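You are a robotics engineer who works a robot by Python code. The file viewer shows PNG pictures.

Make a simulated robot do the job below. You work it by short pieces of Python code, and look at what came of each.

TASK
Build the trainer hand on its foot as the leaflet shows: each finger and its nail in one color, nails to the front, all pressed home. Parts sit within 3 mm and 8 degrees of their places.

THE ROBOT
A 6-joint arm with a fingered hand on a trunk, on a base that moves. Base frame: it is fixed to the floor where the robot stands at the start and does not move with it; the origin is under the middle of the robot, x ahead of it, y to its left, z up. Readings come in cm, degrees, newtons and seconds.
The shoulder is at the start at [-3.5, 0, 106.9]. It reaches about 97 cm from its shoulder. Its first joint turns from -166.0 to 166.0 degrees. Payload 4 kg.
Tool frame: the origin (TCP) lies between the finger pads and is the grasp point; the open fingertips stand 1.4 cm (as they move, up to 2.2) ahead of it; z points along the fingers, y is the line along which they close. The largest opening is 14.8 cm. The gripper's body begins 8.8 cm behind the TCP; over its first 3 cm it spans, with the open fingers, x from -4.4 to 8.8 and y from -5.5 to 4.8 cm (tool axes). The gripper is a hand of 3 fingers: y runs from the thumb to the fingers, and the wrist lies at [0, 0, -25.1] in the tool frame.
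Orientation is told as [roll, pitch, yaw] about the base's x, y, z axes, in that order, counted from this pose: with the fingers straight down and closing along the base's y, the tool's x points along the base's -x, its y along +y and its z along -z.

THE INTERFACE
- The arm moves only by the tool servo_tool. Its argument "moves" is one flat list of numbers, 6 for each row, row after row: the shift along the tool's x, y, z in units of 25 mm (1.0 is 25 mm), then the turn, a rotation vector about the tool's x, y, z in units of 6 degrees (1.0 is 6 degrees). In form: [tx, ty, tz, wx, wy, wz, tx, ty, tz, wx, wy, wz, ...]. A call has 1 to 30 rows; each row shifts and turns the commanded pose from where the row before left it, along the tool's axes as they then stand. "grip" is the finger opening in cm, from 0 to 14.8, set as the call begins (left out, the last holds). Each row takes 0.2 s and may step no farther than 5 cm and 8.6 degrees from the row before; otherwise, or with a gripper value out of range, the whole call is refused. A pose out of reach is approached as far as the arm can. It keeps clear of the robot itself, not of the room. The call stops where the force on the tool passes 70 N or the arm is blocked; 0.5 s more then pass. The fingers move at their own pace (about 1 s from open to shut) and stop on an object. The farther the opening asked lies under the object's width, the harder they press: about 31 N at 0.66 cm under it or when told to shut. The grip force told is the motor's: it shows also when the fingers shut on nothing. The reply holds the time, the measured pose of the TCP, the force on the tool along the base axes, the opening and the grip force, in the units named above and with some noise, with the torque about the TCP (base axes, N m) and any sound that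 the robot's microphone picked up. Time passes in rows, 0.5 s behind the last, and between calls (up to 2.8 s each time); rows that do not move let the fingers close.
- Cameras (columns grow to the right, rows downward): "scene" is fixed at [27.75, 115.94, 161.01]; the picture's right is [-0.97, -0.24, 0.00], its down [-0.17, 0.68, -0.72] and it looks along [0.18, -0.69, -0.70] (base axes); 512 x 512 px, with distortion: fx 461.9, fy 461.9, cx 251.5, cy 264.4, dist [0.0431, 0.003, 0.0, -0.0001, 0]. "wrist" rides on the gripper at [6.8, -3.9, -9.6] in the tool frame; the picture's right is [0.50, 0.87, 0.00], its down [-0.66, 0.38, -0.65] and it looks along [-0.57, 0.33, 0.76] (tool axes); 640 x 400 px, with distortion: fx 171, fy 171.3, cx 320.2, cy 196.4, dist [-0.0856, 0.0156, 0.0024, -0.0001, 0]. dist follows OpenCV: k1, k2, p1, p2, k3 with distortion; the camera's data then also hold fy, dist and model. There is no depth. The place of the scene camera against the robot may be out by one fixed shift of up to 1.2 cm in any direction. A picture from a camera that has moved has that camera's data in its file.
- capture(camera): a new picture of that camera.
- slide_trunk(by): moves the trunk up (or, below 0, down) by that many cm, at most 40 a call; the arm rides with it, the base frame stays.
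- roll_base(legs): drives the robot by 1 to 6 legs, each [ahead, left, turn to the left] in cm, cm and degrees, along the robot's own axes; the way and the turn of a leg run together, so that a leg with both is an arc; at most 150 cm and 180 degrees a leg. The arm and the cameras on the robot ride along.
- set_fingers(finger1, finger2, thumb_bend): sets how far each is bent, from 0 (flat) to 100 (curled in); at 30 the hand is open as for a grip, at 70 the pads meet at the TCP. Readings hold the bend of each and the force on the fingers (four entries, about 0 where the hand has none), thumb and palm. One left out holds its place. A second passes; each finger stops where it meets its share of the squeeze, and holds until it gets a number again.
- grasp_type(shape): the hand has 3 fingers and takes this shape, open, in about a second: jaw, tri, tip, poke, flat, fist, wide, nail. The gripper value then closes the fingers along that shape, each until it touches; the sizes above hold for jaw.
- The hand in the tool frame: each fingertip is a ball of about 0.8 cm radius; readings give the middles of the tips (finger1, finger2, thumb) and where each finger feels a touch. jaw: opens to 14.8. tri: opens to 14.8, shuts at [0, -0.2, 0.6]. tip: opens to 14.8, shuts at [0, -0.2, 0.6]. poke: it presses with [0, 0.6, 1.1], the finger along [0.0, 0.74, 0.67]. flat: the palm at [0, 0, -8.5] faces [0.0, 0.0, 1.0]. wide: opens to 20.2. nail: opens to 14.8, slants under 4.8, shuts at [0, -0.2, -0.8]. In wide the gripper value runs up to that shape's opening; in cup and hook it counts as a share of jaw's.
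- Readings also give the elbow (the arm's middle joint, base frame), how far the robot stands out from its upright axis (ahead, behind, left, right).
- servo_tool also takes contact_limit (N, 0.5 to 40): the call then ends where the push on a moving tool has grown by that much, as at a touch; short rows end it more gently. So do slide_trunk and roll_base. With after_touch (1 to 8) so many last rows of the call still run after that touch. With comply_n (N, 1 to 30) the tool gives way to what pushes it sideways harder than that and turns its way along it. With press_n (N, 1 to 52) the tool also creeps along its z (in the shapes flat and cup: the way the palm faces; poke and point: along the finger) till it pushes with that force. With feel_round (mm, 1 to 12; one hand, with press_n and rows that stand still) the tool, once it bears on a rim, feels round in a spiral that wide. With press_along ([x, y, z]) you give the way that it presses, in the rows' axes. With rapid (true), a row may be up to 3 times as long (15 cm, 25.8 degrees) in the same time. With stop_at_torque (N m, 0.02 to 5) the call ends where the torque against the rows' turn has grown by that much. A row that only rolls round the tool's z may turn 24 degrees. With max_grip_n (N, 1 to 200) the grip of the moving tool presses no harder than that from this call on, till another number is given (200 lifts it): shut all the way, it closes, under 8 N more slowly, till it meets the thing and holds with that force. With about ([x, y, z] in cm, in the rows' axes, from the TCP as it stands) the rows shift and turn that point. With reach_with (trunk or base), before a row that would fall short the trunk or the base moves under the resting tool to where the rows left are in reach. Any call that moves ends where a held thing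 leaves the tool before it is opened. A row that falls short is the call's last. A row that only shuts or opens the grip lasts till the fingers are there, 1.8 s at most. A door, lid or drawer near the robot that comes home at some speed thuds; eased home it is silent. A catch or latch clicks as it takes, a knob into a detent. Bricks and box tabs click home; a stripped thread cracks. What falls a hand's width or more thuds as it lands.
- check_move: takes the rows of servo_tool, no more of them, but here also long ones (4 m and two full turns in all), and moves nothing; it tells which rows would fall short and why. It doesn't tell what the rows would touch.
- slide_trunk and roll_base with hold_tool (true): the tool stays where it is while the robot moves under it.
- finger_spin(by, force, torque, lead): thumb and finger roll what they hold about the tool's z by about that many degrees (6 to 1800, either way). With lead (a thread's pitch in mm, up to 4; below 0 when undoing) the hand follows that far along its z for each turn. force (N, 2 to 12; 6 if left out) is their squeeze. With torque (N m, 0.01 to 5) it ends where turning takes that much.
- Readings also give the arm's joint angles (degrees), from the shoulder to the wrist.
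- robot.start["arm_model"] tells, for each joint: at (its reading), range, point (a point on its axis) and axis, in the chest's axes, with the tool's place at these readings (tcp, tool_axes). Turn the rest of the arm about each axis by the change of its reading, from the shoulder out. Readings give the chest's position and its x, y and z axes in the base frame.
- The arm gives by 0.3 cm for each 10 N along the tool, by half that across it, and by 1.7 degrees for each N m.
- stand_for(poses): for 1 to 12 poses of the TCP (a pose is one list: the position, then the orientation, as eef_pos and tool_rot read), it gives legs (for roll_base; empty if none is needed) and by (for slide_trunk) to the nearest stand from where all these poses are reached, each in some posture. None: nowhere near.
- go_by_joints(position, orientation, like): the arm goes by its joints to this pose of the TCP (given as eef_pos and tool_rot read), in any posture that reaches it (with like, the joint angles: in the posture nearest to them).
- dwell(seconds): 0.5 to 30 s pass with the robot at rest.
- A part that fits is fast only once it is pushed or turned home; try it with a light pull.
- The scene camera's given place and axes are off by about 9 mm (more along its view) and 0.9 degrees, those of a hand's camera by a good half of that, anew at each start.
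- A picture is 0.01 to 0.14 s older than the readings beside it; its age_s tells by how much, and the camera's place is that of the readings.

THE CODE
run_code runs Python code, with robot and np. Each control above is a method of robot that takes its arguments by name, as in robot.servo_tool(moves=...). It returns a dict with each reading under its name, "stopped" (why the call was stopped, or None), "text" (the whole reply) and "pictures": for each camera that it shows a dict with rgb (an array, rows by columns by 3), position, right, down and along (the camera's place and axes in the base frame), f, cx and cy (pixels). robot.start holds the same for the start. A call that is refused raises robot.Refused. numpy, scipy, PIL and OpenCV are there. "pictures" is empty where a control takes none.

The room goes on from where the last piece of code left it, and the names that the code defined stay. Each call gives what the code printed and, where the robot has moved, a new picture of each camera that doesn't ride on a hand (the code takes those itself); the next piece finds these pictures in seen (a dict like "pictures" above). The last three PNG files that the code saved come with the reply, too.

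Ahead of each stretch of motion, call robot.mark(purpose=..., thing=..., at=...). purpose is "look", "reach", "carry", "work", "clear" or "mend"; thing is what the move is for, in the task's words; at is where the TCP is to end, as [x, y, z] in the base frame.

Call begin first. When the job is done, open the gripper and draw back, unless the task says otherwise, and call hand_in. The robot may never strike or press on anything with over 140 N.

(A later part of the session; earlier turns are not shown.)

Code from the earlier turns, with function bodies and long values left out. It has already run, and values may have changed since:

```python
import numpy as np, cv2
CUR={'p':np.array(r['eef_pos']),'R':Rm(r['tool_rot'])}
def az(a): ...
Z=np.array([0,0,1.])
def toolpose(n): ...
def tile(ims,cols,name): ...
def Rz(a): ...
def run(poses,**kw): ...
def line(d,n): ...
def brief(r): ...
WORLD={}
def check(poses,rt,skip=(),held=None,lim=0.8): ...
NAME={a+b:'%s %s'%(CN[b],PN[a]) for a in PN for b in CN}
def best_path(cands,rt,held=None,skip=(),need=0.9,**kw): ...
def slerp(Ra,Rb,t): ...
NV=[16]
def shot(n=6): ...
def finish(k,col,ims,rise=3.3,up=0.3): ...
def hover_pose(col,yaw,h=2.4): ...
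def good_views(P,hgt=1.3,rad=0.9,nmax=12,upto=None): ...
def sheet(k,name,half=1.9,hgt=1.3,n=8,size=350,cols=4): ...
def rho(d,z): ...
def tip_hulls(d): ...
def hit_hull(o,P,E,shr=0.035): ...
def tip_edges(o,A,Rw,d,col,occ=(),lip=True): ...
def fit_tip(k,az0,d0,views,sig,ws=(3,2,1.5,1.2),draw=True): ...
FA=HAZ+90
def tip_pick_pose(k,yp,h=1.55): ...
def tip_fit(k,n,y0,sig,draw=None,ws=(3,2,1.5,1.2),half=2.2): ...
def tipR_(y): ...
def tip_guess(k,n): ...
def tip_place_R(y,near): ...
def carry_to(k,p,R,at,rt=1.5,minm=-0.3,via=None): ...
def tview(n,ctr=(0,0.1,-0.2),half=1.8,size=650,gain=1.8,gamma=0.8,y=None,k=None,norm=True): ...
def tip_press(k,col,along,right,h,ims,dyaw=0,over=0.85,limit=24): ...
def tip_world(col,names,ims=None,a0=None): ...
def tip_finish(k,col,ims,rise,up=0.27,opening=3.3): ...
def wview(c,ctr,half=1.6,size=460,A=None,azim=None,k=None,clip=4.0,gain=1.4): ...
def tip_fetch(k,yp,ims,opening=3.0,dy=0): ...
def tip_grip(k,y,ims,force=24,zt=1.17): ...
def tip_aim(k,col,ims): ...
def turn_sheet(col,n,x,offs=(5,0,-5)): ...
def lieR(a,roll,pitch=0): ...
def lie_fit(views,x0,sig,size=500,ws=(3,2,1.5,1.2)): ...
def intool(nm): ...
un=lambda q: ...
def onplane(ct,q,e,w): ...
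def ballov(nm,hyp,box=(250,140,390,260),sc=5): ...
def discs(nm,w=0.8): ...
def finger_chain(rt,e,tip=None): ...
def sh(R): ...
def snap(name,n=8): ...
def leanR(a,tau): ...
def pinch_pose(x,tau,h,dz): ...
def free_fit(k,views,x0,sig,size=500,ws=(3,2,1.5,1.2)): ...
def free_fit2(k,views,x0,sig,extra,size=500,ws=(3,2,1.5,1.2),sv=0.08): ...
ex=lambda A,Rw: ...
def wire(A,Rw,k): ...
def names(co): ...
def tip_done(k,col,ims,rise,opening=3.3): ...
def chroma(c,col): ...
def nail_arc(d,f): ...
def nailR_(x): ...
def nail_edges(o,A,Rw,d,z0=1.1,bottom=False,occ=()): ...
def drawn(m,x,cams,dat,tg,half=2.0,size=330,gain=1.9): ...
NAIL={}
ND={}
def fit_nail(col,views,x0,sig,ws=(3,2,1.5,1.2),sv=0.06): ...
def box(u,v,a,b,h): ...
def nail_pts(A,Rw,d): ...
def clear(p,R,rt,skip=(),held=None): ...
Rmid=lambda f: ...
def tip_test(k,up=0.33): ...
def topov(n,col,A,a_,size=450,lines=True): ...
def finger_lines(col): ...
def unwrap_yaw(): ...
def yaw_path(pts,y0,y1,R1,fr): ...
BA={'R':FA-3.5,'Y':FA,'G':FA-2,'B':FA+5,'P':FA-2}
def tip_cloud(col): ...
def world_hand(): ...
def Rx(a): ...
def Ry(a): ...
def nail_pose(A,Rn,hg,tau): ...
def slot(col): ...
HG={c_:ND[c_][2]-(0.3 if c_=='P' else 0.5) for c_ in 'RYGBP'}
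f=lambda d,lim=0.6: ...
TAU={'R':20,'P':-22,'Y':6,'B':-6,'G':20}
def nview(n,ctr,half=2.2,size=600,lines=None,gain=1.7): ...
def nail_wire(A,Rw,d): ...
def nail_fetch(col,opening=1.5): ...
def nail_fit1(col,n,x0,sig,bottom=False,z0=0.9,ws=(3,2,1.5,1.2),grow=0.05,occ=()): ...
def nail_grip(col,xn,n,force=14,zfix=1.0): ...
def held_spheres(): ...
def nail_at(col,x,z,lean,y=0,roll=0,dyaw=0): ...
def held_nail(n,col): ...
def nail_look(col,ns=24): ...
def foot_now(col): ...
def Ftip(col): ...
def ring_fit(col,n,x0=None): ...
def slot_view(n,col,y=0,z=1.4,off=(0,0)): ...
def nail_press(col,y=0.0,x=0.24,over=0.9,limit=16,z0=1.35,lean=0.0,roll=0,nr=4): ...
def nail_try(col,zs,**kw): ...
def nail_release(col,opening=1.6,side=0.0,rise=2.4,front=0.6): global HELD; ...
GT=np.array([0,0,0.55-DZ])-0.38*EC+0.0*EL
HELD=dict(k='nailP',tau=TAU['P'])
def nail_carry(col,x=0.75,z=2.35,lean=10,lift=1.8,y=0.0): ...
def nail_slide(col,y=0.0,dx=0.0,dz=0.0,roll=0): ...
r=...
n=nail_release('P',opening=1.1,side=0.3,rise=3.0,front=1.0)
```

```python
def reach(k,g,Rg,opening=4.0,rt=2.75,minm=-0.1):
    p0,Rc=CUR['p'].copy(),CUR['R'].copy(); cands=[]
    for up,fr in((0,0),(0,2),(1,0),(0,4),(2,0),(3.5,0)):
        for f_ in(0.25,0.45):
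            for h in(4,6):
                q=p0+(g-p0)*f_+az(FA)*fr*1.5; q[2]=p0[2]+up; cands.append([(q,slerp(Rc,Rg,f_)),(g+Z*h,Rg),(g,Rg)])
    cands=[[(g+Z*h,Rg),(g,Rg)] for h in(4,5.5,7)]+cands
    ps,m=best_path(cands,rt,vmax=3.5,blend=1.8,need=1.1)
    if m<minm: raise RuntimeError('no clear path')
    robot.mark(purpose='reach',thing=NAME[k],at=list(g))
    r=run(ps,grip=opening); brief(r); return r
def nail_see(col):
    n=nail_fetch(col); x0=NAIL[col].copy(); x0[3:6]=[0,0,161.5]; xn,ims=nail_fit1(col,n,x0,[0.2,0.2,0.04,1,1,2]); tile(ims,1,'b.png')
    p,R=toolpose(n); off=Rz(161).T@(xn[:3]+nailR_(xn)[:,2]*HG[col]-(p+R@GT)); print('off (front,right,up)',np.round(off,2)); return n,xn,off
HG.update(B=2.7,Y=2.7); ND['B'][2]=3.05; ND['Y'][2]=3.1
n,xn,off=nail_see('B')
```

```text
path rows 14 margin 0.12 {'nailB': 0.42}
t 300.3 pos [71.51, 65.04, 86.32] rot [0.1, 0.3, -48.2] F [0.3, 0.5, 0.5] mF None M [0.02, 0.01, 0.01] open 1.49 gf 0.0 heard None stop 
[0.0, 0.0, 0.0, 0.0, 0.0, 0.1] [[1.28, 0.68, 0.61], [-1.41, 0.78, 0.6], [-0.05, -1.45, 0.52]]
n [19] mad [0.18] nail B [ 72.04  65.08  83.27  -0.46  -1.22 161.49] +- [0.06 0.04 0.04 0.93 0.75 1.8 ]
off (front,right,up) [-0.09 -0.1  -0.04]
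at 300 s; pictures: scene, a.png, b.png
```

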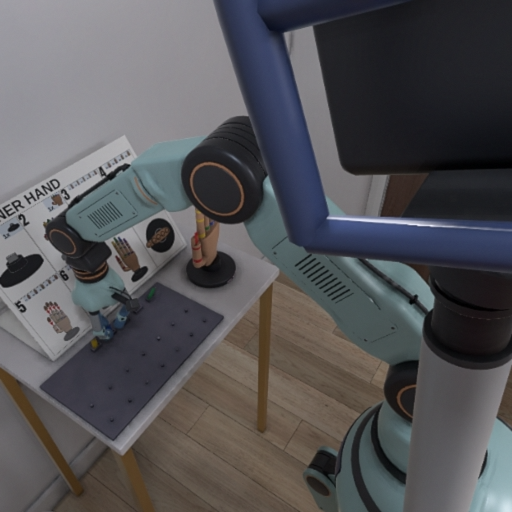

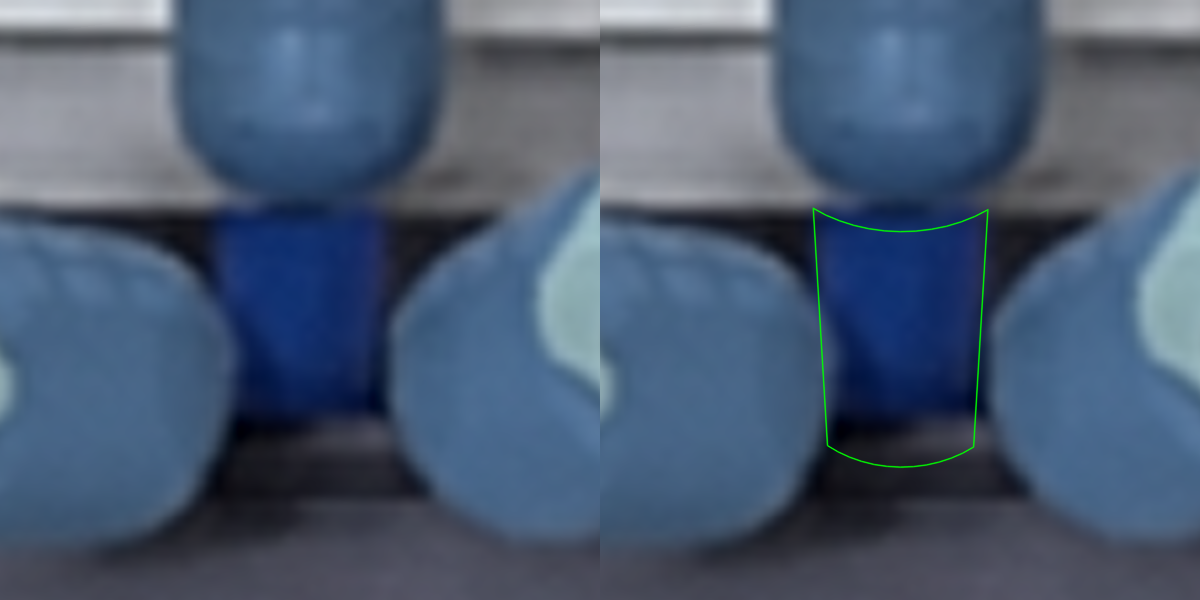

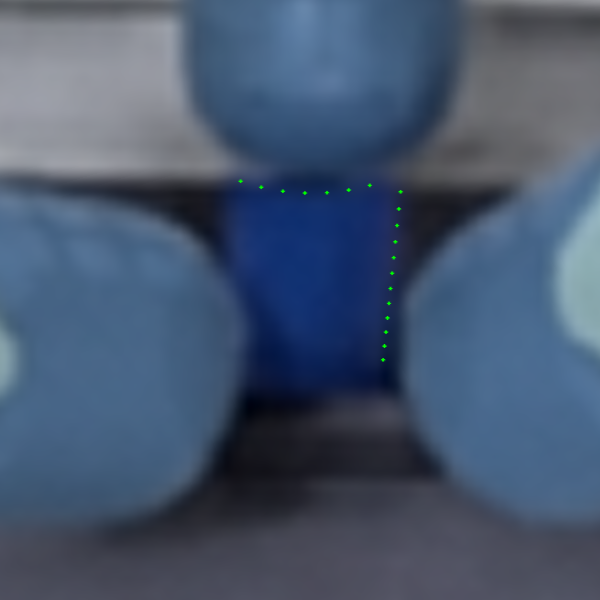

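```python
def nail_take(col,back=0.1):
    global HELD
    r=run(line(az(161)*-back,1)*4,grip=0.0,max_grip_n=14); brief(r); print(r['fingertips'],r['finger forces'],r.get('touch'),r['bend'])
    HELD=dict(k='nail'+col,tau=TAU[col]); WORLD.pop('nail'+col); n=shot(4); A,Rn=held_nail(n,col); print('model minus real',np.round(Rz(161).T@(A-xn[:3]),2))
    return min(r['finger forces'][i] for i in(0,1,4))>6
if nail_take('B'):
    r=nail_carry('B',y=0.05)
    if not r['stopped']: n=nail_look('B',12); tile(slot_view(n,'B',0,2.35),2,'b.png')
```

```text
t 301.6 pos [71.69, 65.03, 86.22] rot [0.2, 0.3, -48.2] F [-0.1, -0.7, 0.0] mF [0.28, 0.01, 0.44] M [0.0, -0.02, 0.03] open 0.18 gf 14.1 heard None stop 
[[0.55, 0.29, 0.52], [-0.7, 0.33, 0.62], [0.05, -0.79, 0.53]] [11.8, 13.8, 0.0, 0.1, 12.3, 0.1] [[0.12, 0.2, 0.5], [-0.18, 0.21, 0.6], [-0.09, -0.31, 0.46]] [71.0, 70.0, 69.0]
model minus real [-0.05  0.12  0.03]
path rows 15 margin 0.04 {'fingB': 0.55}
t 305.0 pos [55.98, 39.86, 108.09] rot [4.9, -8.4, -32.2] F [0.5, 1.3, -0.3] mF None M [-0.05, -0.02, -0.02] open 0.21 gf 14.2 heard None stop 
[[0.55, 0.29, 0.52], [-0.7, 0.33, 0.62], [0.05, -0.79, 0.53]] [13.5, 14.9, 0.1, 0.0, 11.5, 0.0] [[0.05, 0.17, 0.54], [-0.16, 0.27, 0.62], [-0.11, -0.28, 0.47]]
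nail foot in tip frame [0.75 0.11 2.32]
at 305 s; pictures: scene, a.png, b.png
```

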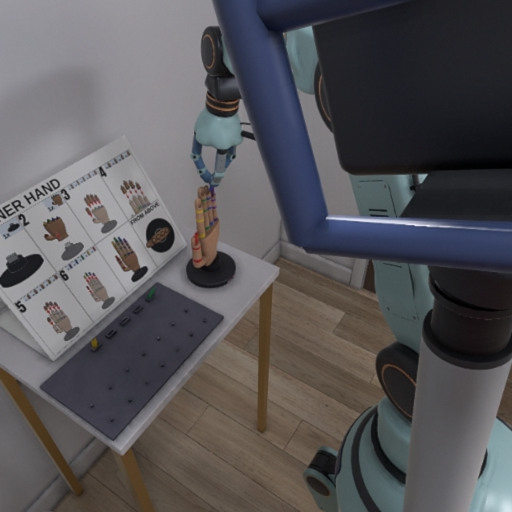

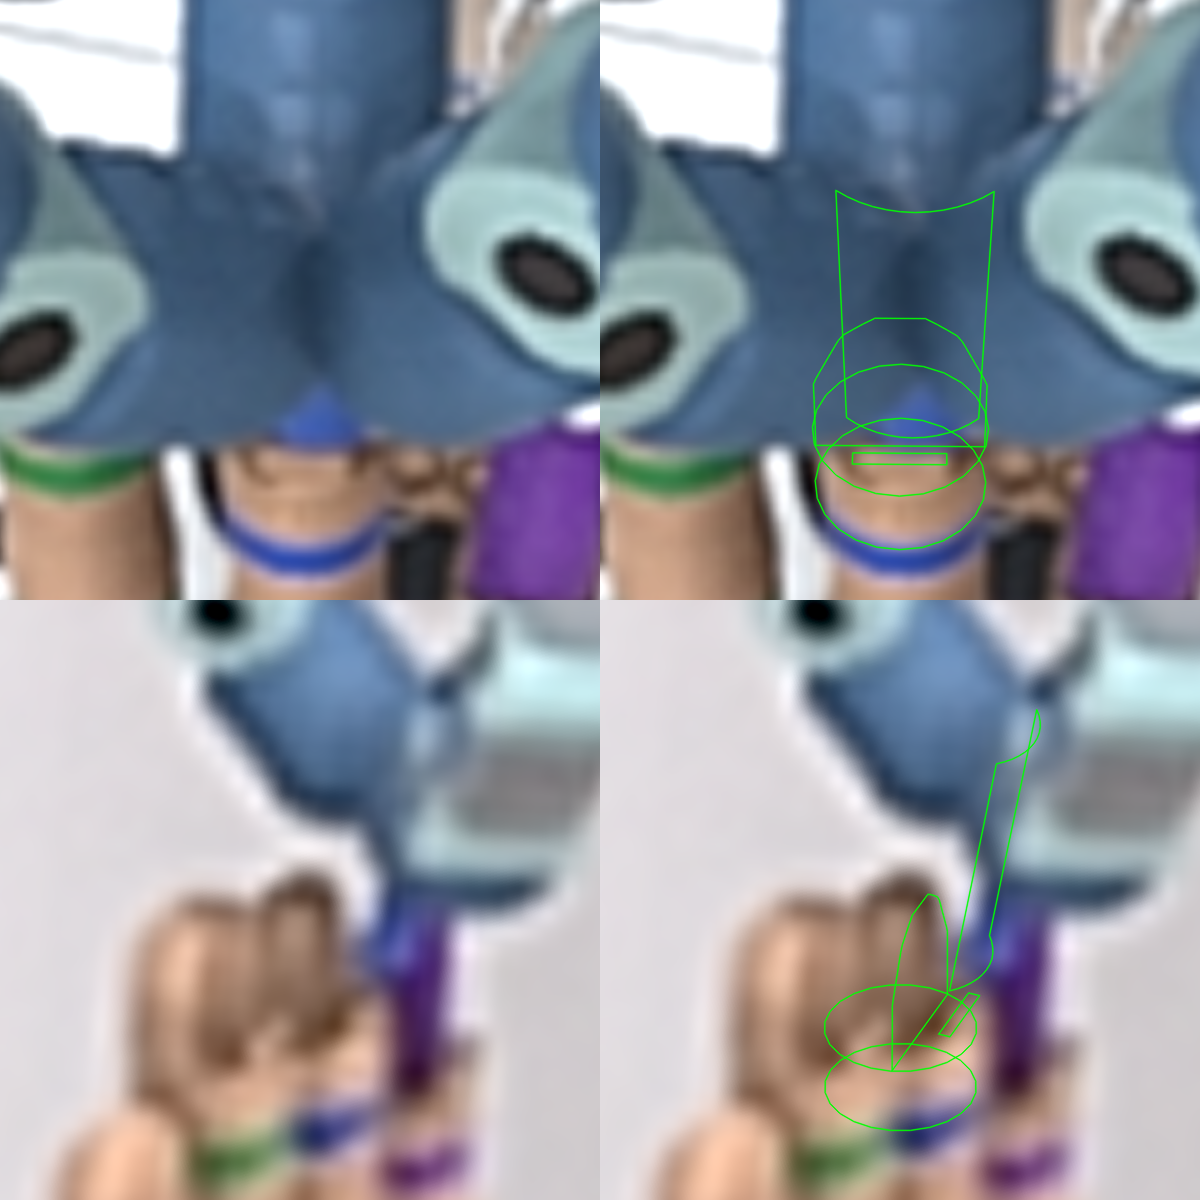

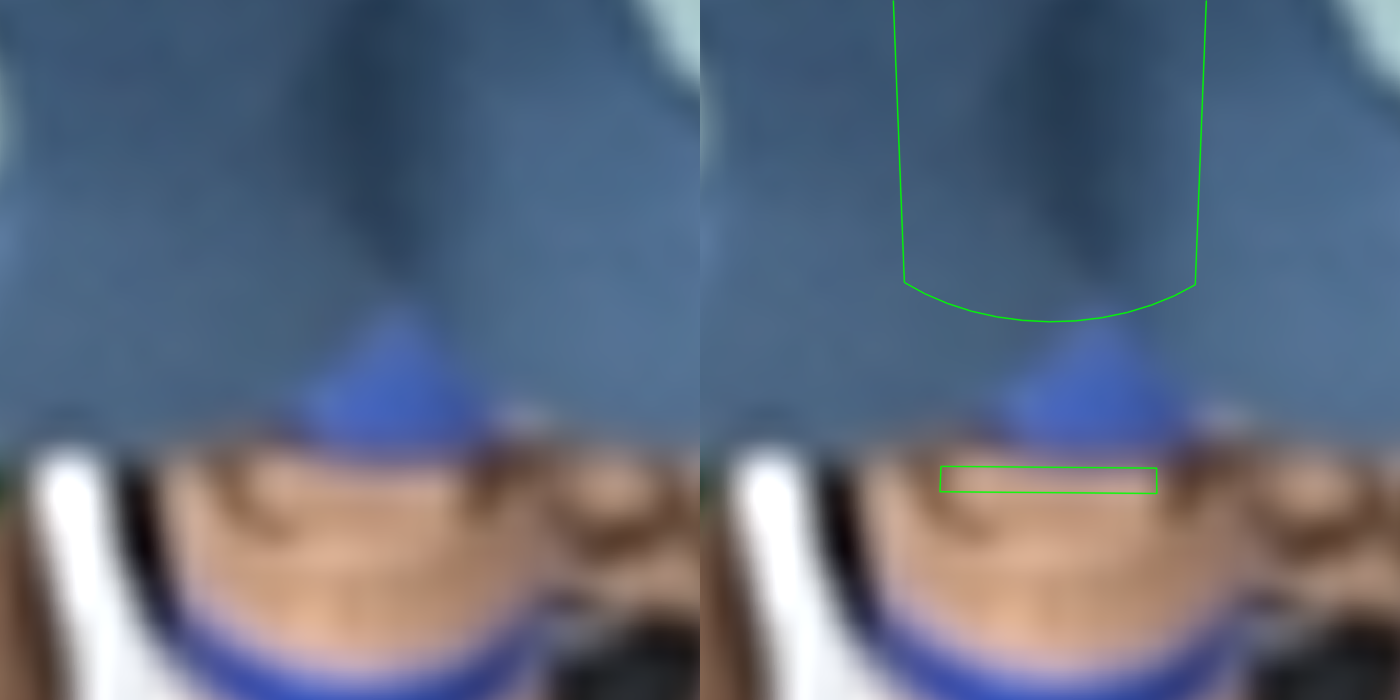

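```python
_nail_at=nail_at; DL=[0.0]
def nail_at(col,x,z,lean,y=0,roll=0,dyaw=0): return _nail_at(col,x-HG[col]*np.sin(np.radians(DL[0])),z,lean+DL[0],y=y,roll=roll,dyaw=dyaw)
DL[0]=2.5; BA['B']=FA+3
r=nail_slide('B',y=-0.02); n=nail_look('B',8); tile(slot_view(n,'B',0,1.47),2,'b.png')
```

```text
clearance {'fingG': 0.42, 'fingB': 0.36}
t 306.6 pos [57.27, 40.0, 107.42] rot [2.1, -3.4, -33.9] F [0.1, 0.7, 0.5] mF None M [0.0, 0.0, -0.01] open 0.21 gf 13.2 heard None stop 
[[0.55, 0.29, 0.52], [-0.7, 0.33, 0.62], [0.05, -0.79, 0.53]] [13.6, 15.1, 0.1, 0.2, 11.1, 0.1] [[0.11, 0.39, 0.5], [-0.19, 0.19, 0.53], [-0.08, -0.18, 0.47]]
foot [-0.15 -0.02  1.49] force (front,right,up) [-0.05 -0.71  0.5 ]
nail foot in tip frame [-0.04  0.    1.47]
at 307 s; pictures: scene, a.png, b.png
```

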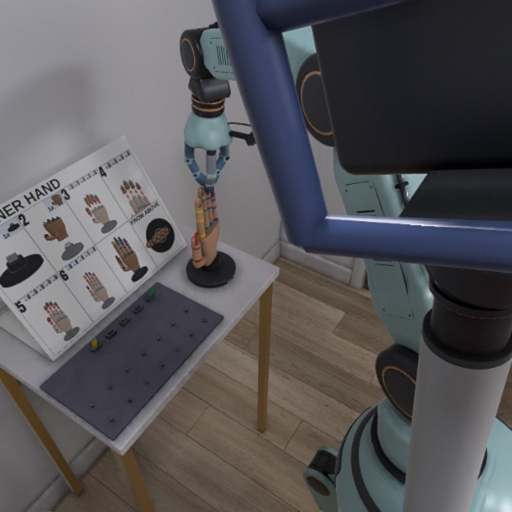

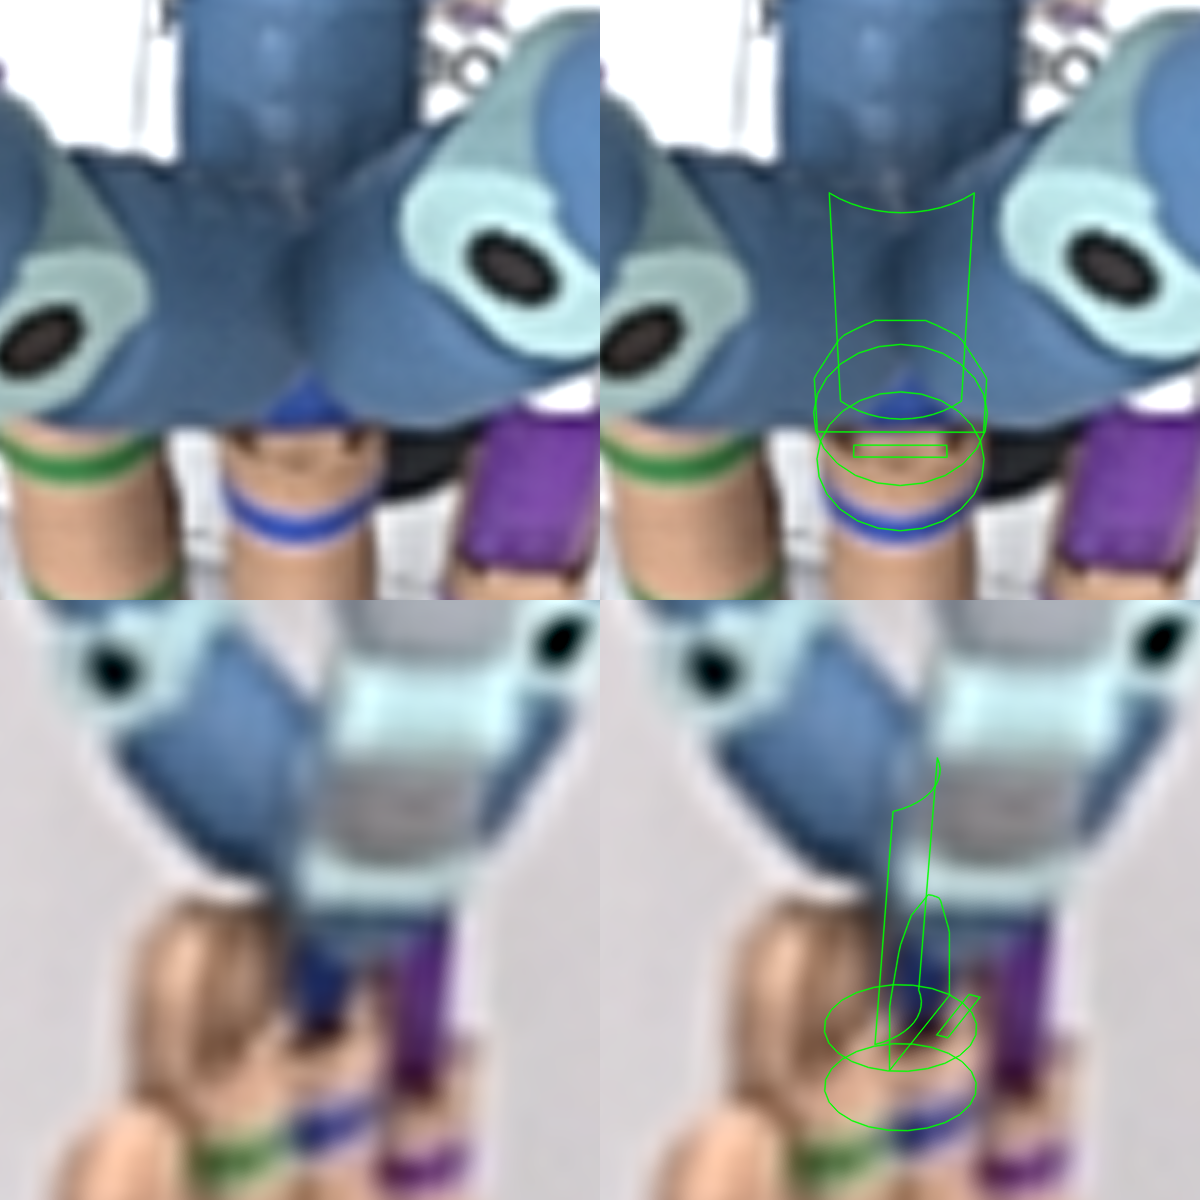

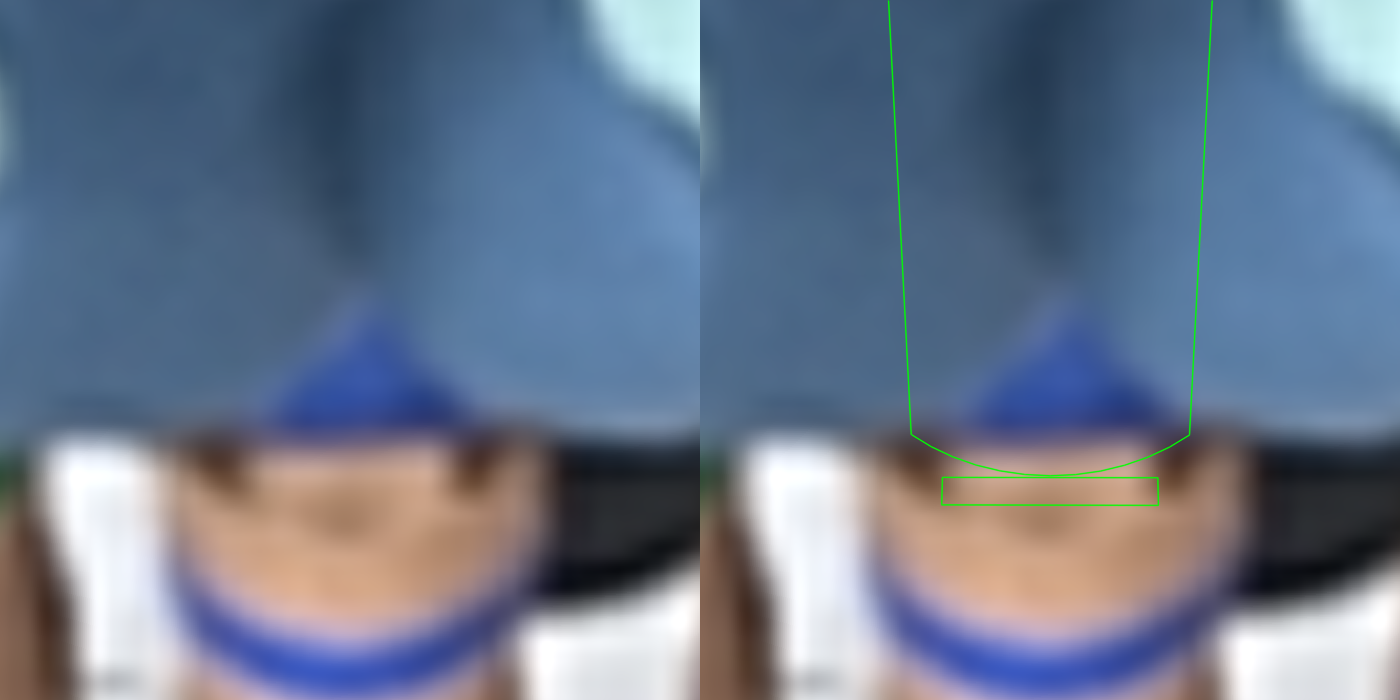

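```python
r=nail_press('B',y=-0.02,x=0.2,over=0.85)
if r.get('heard'):
    r=nail_try('B',[0.9,1.2,1.29],x=0.2,y=-0.02)
n=nail_look('B',8)
```

```text
t 307.7 pos [57.08, 40.06, 107.1] rot [1.1, -2.2, -33.8] F [-0.8, -0.7, 13.9] mF None M [-0.02, -0.02, -0.02] open 0.14 gf 13.8 heard snap stop 
[[0.61, 0.4, 0.5], [-0.73, 0.32, 0.54], [0.0, -0.68, 0.44]] [15.8, 16.9, 0.0, 0.0, 13.6, 0.1] [[0.08, 0.28, 0.49], [-0.33, 0.12, 0.51], [-0.06, -0.26, 0.45]]
foot [ 0.13 -0.06  1.15] force (front,right,up) [ 0.75  0.75 13.9 ]
t 308.8 pos [57.14, 39.91, 107.36] rot [1.0, -1.9, -33.8] F [-0.6, 0.4, 0.5] mF [-0.53, -0.05, 0.65] M [-0.01, 0.03, 0.0] open 0.14 gf 13.9 heard None stop 
foot [0.08 0.09 1.41] [0.53 0.09 0.65] [14.9, 15.5, 0.0, 0.1, 10.9, 0.0]
nail foot in tip frame [0.11 0.04 1.31]
at 309 s; pictures: scene, a.png
```

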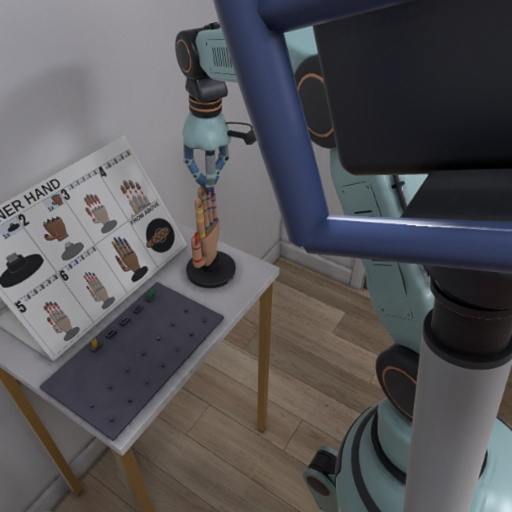

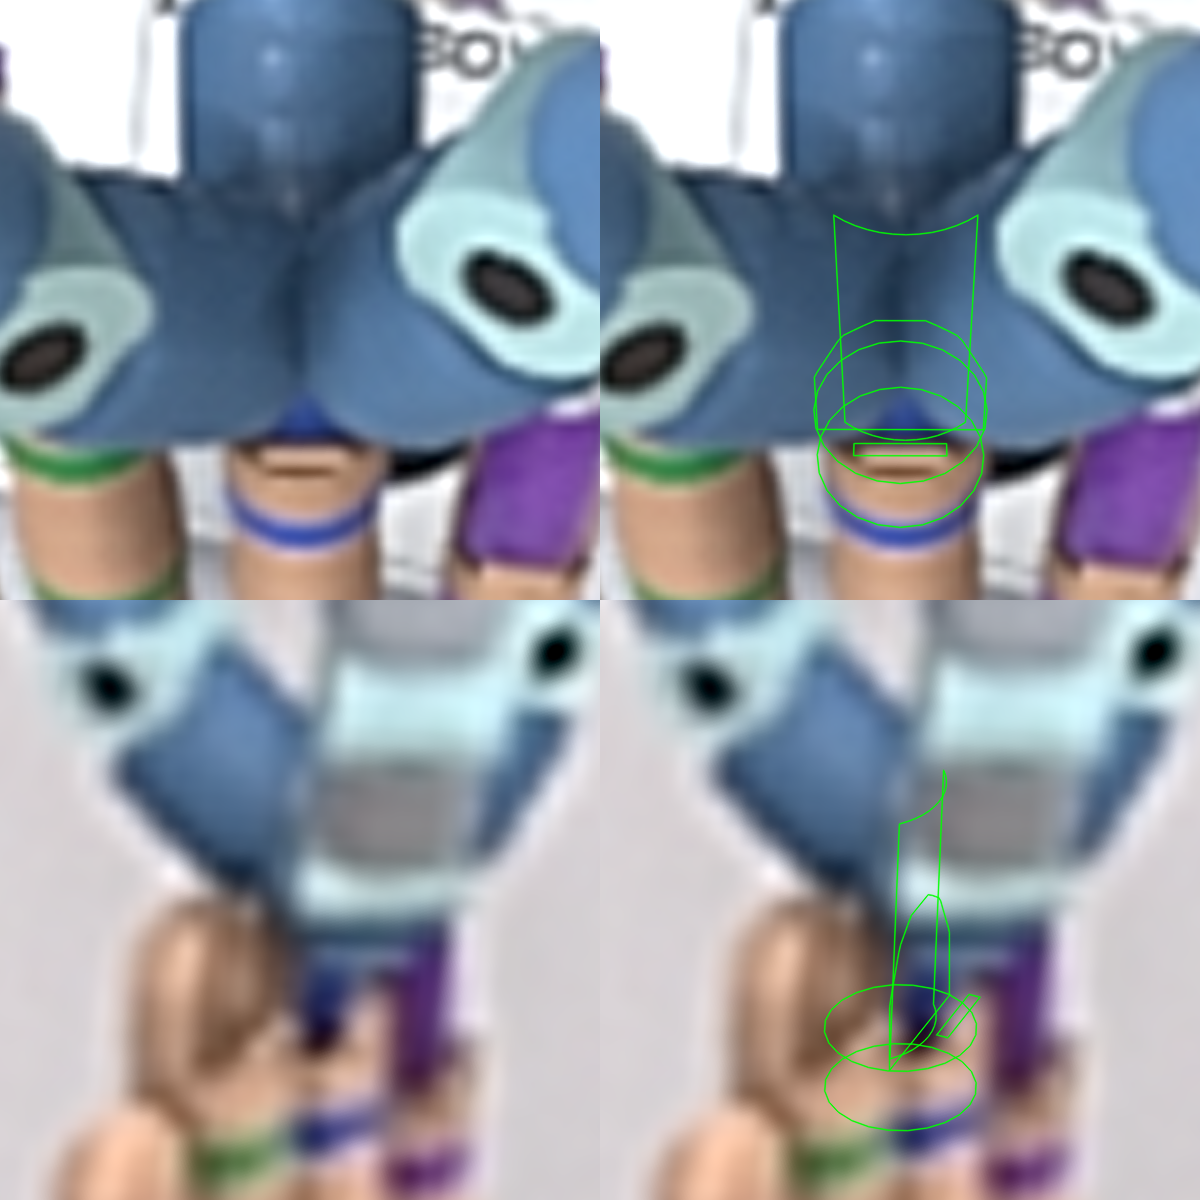

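```python
r=nail_try('B',[1.42],x=0.2,y=-0.02)
if r['mean force'][2]<-0.8 and not r.get('heard'): n=nail_release('B',opening=1.2,side=0.0,rise=3.0,front=1.0)
```

```text
t 309.5 pos [57.14, 39.9, 107.39] rot [1.0, -1.9, -33.8] F [0.0, -0.1, -1.4] mF [-0.07, -0.12, -1.69] M [-0.01, 0.03, 0.01] open 0.14 gf 14.1 heard None stop 
foot [0.08 0.1  1.44] [ 0.06  0.12 -1.69] [14.5, 15.3, 0.1, 0.0, 10.6, 0.0]
clearance {'fingG': 0.33, 'fingB': 0.33, 'nailB': 0.29}
t 311.4 pos [56.17, 40.12, 110.31] rot [1.0, -1.9, -33.8] F [-0.3, -0.1, -0.3] mF None M [0.0, -0.01, 0.0] open 1.29 gf 0.0 heard None stop 
[[1.17, 0.69, 0.66], [-1.18, 0.72, 0.58], [0.0, -1.4, 0.54]] [0.0, 0.0, 0.0, 0.0, 0.0, 0.0]
at 311 s; pictures: scene, a.png
```

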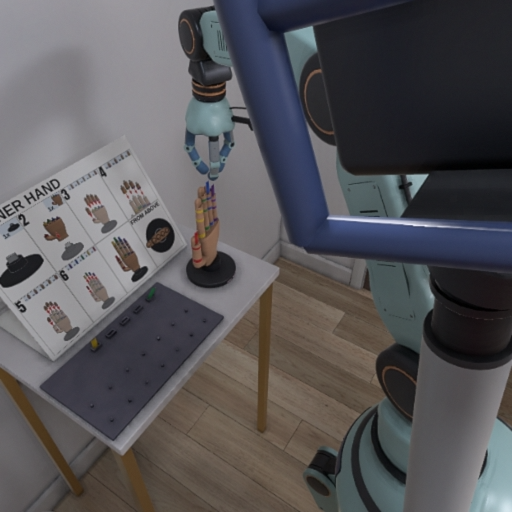

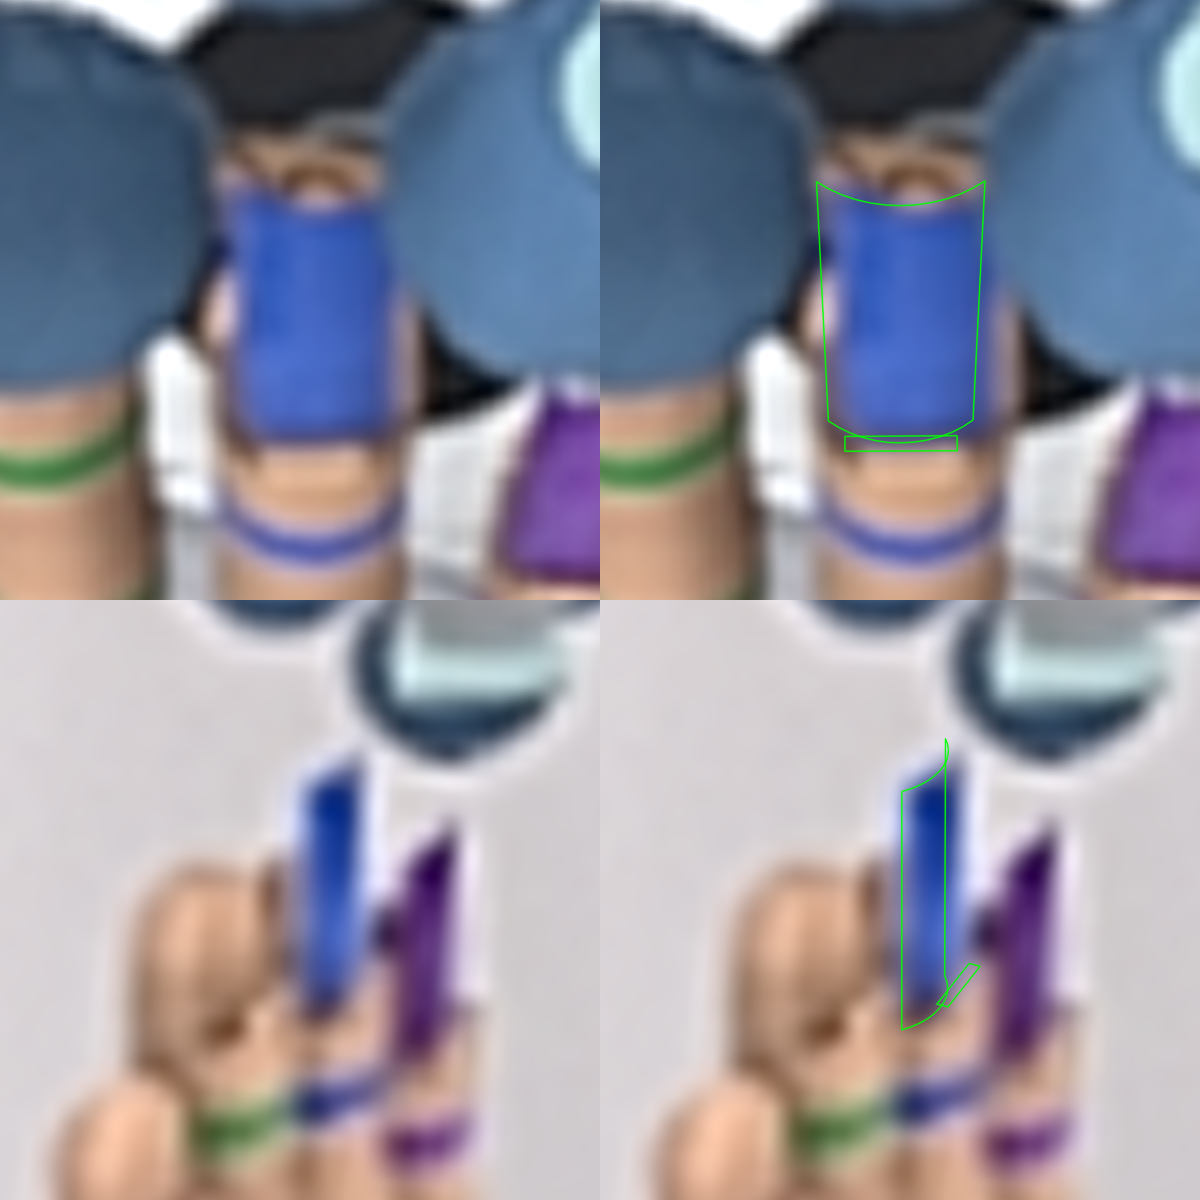

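```python
import inspect
DL[0]=0
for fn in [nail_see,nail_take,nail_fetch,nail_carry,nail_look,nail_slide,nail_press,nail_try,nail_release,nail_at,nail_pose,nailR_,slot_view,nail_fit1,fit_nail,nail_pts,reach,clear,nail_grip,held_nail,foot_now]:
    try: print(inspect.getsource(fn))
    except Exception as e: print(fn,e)
print(NAIL,ND,HG,TAU,DL,HELD)
```

```text
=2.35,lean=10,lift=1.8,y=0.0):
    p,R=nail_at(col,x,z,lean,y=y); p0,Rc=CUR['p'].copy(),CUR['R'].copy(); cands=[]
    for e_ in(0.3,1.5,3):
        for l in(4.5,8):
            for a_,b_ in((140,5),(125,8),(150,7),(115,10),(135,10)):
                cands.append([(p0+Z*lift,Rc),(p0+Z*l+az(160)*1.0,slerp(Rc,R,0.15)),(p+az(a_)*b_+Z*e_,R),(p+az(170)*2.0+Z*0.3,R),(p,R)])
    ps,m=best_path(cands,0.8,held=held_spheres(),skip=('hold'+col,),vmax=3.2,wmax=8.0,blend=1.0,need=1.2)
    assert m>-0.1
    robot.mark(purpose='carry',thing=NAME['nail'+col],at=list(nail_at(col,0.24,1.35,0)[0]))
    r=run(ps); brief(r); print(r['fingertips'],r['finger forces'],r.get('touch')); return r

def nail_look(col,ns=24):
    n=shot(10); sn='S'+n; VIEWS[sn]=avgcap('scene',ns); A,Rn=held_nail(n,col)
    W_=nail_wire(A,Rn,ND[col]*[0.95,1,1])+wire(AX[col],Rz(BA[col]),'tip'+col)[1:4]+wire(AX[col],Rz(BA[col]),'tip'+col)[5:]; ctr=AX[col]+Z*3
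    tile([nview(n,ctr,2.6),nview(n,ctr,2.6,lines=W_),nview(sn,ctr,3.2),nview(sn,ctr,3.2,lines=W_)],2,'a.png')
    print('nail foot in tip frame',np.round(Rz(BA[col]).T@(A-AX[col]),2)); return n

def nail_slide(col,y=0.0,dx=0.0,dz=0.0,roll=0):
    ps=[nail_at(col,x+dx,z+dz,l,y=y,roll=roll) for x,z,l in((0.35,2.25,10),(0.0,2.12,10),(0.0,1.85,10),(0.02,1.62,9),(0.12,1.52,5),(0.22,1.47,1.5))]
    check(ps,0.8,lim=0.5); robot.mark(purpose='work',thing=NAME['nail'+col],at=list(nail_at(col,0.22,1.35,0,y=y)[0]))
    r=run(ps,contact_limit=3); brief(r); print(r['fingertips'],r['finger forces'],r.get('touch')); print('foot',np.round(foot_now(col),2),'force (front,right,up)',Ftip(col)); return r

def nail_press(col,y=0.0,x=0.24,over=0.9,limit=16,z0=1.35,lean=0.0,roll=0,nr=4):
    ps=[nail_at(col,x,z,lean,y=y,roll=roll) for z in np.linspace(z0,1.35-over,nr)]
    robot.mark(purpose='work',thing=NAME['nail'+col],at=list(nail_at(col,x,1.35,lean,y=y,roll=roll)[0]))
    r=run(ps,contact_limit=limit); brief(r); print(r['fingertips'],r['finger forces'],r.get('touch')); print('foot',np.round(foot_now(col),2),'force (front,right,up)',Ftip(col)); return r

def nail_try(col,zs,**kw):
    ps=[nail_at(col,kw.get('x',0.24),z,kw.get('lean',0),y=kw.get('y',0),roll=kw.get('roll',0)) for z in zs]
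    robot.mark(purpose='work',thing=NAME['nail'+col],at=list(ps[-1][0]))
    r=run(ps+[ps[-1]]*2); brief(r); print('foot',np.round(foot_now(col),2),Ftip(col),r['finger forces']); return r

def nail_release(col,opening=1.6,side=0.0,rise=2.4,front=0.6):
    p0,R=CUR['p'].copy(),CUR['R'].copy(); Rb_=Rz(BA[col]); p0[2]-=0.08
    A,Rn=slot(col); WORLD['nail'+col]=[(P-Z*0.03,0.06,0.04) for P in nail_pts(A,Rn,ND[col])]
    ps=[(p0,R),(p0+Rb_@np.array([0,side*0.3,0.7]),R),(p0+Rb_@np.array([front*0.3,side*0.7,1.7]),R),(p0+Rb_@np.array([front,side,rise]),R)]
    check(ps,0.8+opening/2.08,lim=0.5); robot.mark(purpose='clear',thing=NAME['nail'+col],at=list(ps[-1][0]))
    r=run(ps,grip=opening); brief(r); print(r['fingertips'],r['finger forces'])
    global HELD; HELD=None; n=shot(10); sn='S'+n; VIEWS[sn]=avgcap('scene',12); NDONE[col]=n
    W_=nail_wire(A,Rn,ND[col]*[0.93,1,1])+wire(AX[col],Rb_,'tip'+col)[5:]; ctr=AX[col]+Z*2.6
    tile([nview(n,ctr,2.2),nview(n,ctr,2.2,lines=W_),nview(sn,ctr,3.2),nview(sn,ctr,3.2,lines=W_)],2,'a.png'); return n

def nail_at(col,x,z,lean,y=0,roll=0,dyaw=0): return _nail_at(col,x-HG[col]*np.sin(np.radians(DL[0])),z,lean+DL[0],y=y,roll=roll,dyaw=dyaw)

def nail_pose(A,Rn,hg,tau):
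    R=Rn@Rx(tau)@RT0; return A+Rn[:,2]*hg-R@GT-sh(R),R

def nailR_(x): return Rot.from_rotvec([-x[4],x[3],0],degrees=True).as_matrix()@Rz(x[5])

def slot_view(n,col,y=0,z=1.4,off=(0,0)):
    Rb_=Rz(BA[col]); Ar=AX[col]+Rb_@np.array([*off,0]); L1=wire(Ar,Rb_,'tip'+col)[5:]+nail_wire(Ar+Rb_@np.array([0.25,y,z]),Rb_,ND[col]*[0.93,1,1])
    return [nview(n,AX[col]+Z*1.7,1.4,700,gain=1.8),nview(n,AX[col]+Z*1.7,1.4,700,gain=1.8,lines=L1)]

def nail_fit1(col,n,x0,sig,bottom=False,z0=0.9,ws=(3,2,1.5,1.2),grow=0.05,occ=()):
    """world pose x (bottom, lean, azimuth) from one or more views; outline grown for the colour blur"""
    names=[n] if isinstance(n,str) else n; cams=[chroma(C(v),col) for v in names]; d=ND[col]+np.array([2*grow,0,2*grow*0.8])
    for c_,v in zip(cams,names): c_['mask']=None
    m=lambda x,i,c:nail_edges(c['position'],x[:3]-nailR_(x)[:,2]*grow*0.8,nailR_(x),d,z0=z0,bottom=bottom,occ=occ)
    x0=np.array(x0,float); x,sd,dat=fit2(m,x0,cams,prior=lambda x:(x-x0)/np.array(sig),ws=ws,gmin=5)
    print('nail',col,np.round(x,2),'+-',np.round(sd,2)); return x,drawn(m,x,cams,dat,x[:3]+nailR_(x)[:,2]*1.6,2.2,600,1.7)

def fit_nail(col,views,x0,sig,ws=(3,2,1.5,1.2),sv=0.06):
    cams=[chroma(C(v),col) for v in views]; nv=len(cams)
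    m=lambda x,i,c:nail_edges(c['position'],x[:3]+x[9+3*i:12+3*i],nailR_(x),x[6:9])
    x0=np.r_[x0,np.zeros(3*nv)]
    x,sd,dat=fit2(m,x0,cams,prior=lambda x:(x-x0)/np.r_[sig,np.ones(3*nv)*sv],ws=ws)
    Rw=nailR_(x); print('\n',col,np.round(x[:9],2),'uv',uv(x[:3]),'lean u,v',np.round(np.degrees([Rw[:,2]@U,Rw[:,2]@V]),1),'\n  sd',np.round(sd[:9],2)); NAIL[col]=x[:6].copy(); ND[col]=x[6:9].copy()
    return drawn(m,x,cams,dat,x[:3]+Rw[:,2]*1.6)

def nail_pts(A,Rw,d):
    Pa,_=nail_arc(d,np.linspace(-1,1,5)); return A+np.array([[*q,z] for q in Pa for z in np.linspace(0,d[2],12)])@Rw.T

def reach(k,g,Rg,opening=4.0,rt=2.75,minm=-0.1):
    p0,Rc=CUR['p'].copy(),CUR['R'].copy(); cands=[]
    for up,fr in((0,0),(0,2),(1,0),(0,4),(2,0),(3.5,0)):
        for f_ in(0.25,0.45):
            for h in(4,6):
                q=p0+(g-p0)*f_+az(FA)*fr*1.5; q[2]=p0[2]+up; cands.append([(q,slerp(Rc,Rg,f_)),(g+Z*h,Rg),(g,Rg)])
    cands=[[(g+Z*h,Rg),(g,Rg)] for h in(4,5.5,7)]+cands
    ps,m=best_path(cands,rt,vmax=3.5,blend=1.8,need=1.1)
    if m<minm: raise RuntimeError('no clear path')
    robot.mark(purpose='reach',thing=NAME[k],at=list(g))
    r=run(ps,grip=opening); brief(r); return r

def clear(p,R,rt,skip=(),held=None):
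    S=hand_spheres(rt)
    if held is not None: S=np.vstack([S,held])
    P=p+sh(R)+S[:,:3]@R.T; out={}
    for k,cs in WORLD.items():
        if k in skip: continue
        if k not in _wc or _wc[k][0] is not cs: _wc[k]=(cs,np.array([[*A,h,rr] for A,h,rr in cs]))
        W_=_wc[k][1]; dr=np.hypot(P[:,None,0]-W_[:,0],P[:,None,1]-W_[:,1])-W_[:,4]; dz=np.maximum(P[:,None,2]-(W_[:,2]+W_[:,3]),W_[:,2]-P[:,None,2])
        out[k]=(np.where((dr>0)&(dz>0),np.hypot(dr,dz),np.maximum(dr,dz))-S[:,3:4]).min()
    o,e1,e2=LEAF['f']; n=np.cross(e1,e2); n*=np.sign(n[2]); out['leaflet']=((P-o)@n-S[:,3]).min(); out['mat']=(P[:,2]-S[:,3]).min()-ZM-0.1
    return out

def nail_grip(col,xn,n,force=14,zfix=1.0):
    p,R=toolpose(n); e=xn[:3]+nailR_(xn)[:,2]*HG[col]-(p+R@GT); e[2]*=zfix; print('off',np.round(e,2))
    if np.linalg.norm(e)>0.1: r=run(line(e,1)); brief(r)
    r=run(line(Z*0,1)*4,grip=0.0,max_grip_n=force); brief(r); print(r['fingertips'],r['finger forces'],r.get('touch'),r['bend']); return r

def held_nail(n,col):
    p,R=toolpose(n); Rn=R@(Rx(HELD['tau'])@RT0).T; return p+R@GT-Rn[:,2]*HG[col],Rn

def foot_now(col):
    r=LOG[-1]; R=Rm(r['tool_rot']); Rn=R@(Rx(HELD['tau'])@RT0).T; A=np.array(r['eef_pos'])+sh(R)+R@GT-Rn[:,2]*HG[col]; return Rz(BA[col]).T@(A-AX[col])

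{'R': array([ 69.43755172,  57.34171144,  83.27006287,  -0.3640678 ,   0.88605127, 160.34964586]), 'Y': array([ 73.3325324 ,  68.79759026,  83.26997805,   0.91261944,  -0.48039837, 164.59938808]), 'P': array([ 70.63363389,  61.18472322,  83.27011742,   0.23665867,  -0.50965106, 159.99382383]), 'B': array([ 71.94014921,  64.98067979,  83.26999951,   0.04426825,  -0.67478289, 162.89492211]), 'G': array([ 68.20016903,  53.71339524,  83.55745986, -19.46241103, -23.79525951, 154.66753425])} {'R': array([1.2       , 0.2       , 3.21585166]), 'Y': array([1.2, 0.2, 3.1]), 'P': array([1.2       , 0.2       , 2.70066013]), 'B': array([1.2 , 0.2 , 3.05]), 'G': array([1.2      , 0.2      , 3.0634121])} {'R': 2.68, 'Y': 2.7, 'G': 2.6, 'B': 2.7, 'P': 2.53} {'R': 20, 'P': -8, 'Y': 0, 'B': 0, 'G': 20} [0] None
at 311 s; pictures: none, as the robot has not moved
```

```python
n,xn,off=nail_see('Y')
```

```text
path rows 14 margin 0.12 {'nailY': 0.37}
t 314.6 pos [72.99, 68.96, 86.11] rot [-0.2, 0.1, -48.3] F [0.4, -0.2, -0.3] mF None M [0.01, -0.02, 0.04] open 1.64 gf 0.2 heard None stop 
[0.0, 0.0, 0.0, 0.0, 0.0, 0.0] [[1.29, 0.72, 0.64], [-1.41, 0.81, 0.58], [0.03, -1.66, 0.49]]
n [33] mad [0.19] nail Y [ 73.41  68.8   83.26  -0.33   0.02 161.24] +- [0.06 0.03 0.04 0.9  0.6  1.58]
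off (front,right,up) [-0.08  0.02 -0.  ]
at 315 s; pictures: scene, a.png, b.png
```

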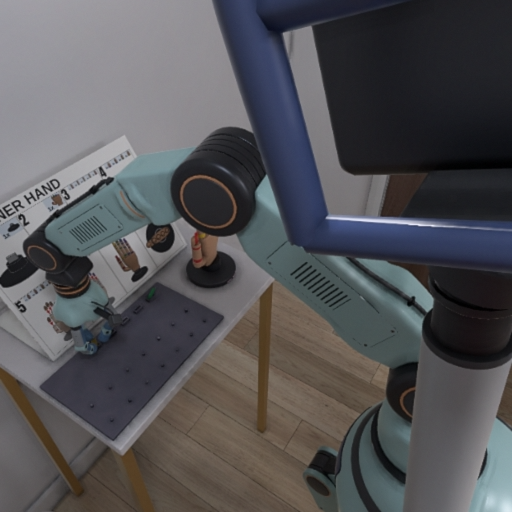

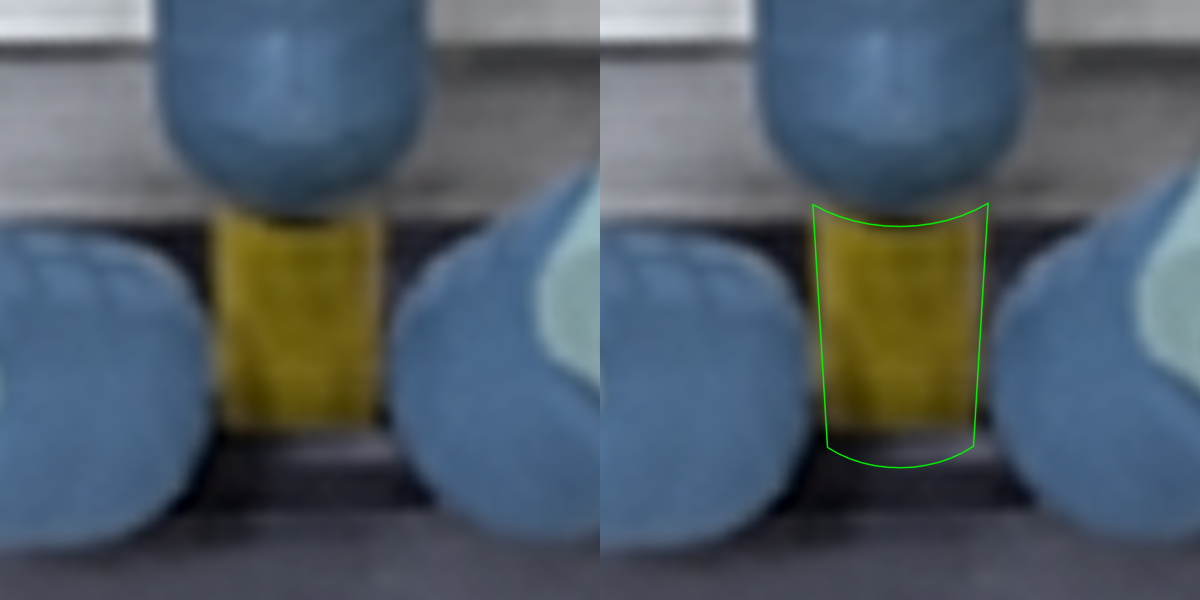

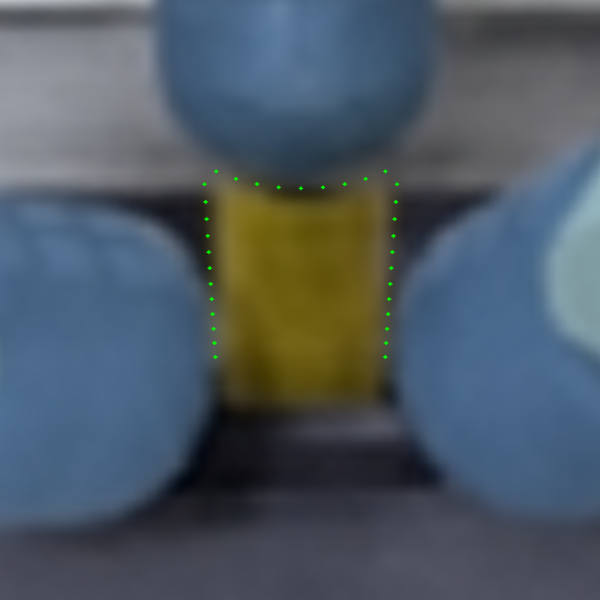

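```python
ok=nail_take('Y'); print(ok)
n='W%d'%NV[0]; A,Rn=held_nail(n,'Y'); ctr=A+Rn[:,2]*1.6
tile([nview(n,ctr,2.4),nview(n,ctr,2.4,lines=nail_wire(A,Rn,ND['Y']))],2,'a.png')
```

```text
t 315.9 pos [73.01, 69.02, 86.16] rot [-0.1, 0.0, -48.3] F [0.2, 0.0, 0.6] mF [0.16, 0.12, 0.41] M [-0.01, -0.03, -0.03] open 0.28 gf 14.2 heard None stop 
[[0.53, 0.13, 0.53], [-0.65, 0.36, 0.48], [0.01, -0.85, 0.52]] [11.4, 13.8, 0.1, 0.0, 10.5, 0.0] [[0.1, 0.1, 0.44], [-0.24, 0.15, 0.58], [-0.21, -0.38, 0.46]] [71.0, 70.0, 69.0]
model minus real [ 0.03 -0.02  0.04]
True
at 316 s; pictures: scene, a.png
```

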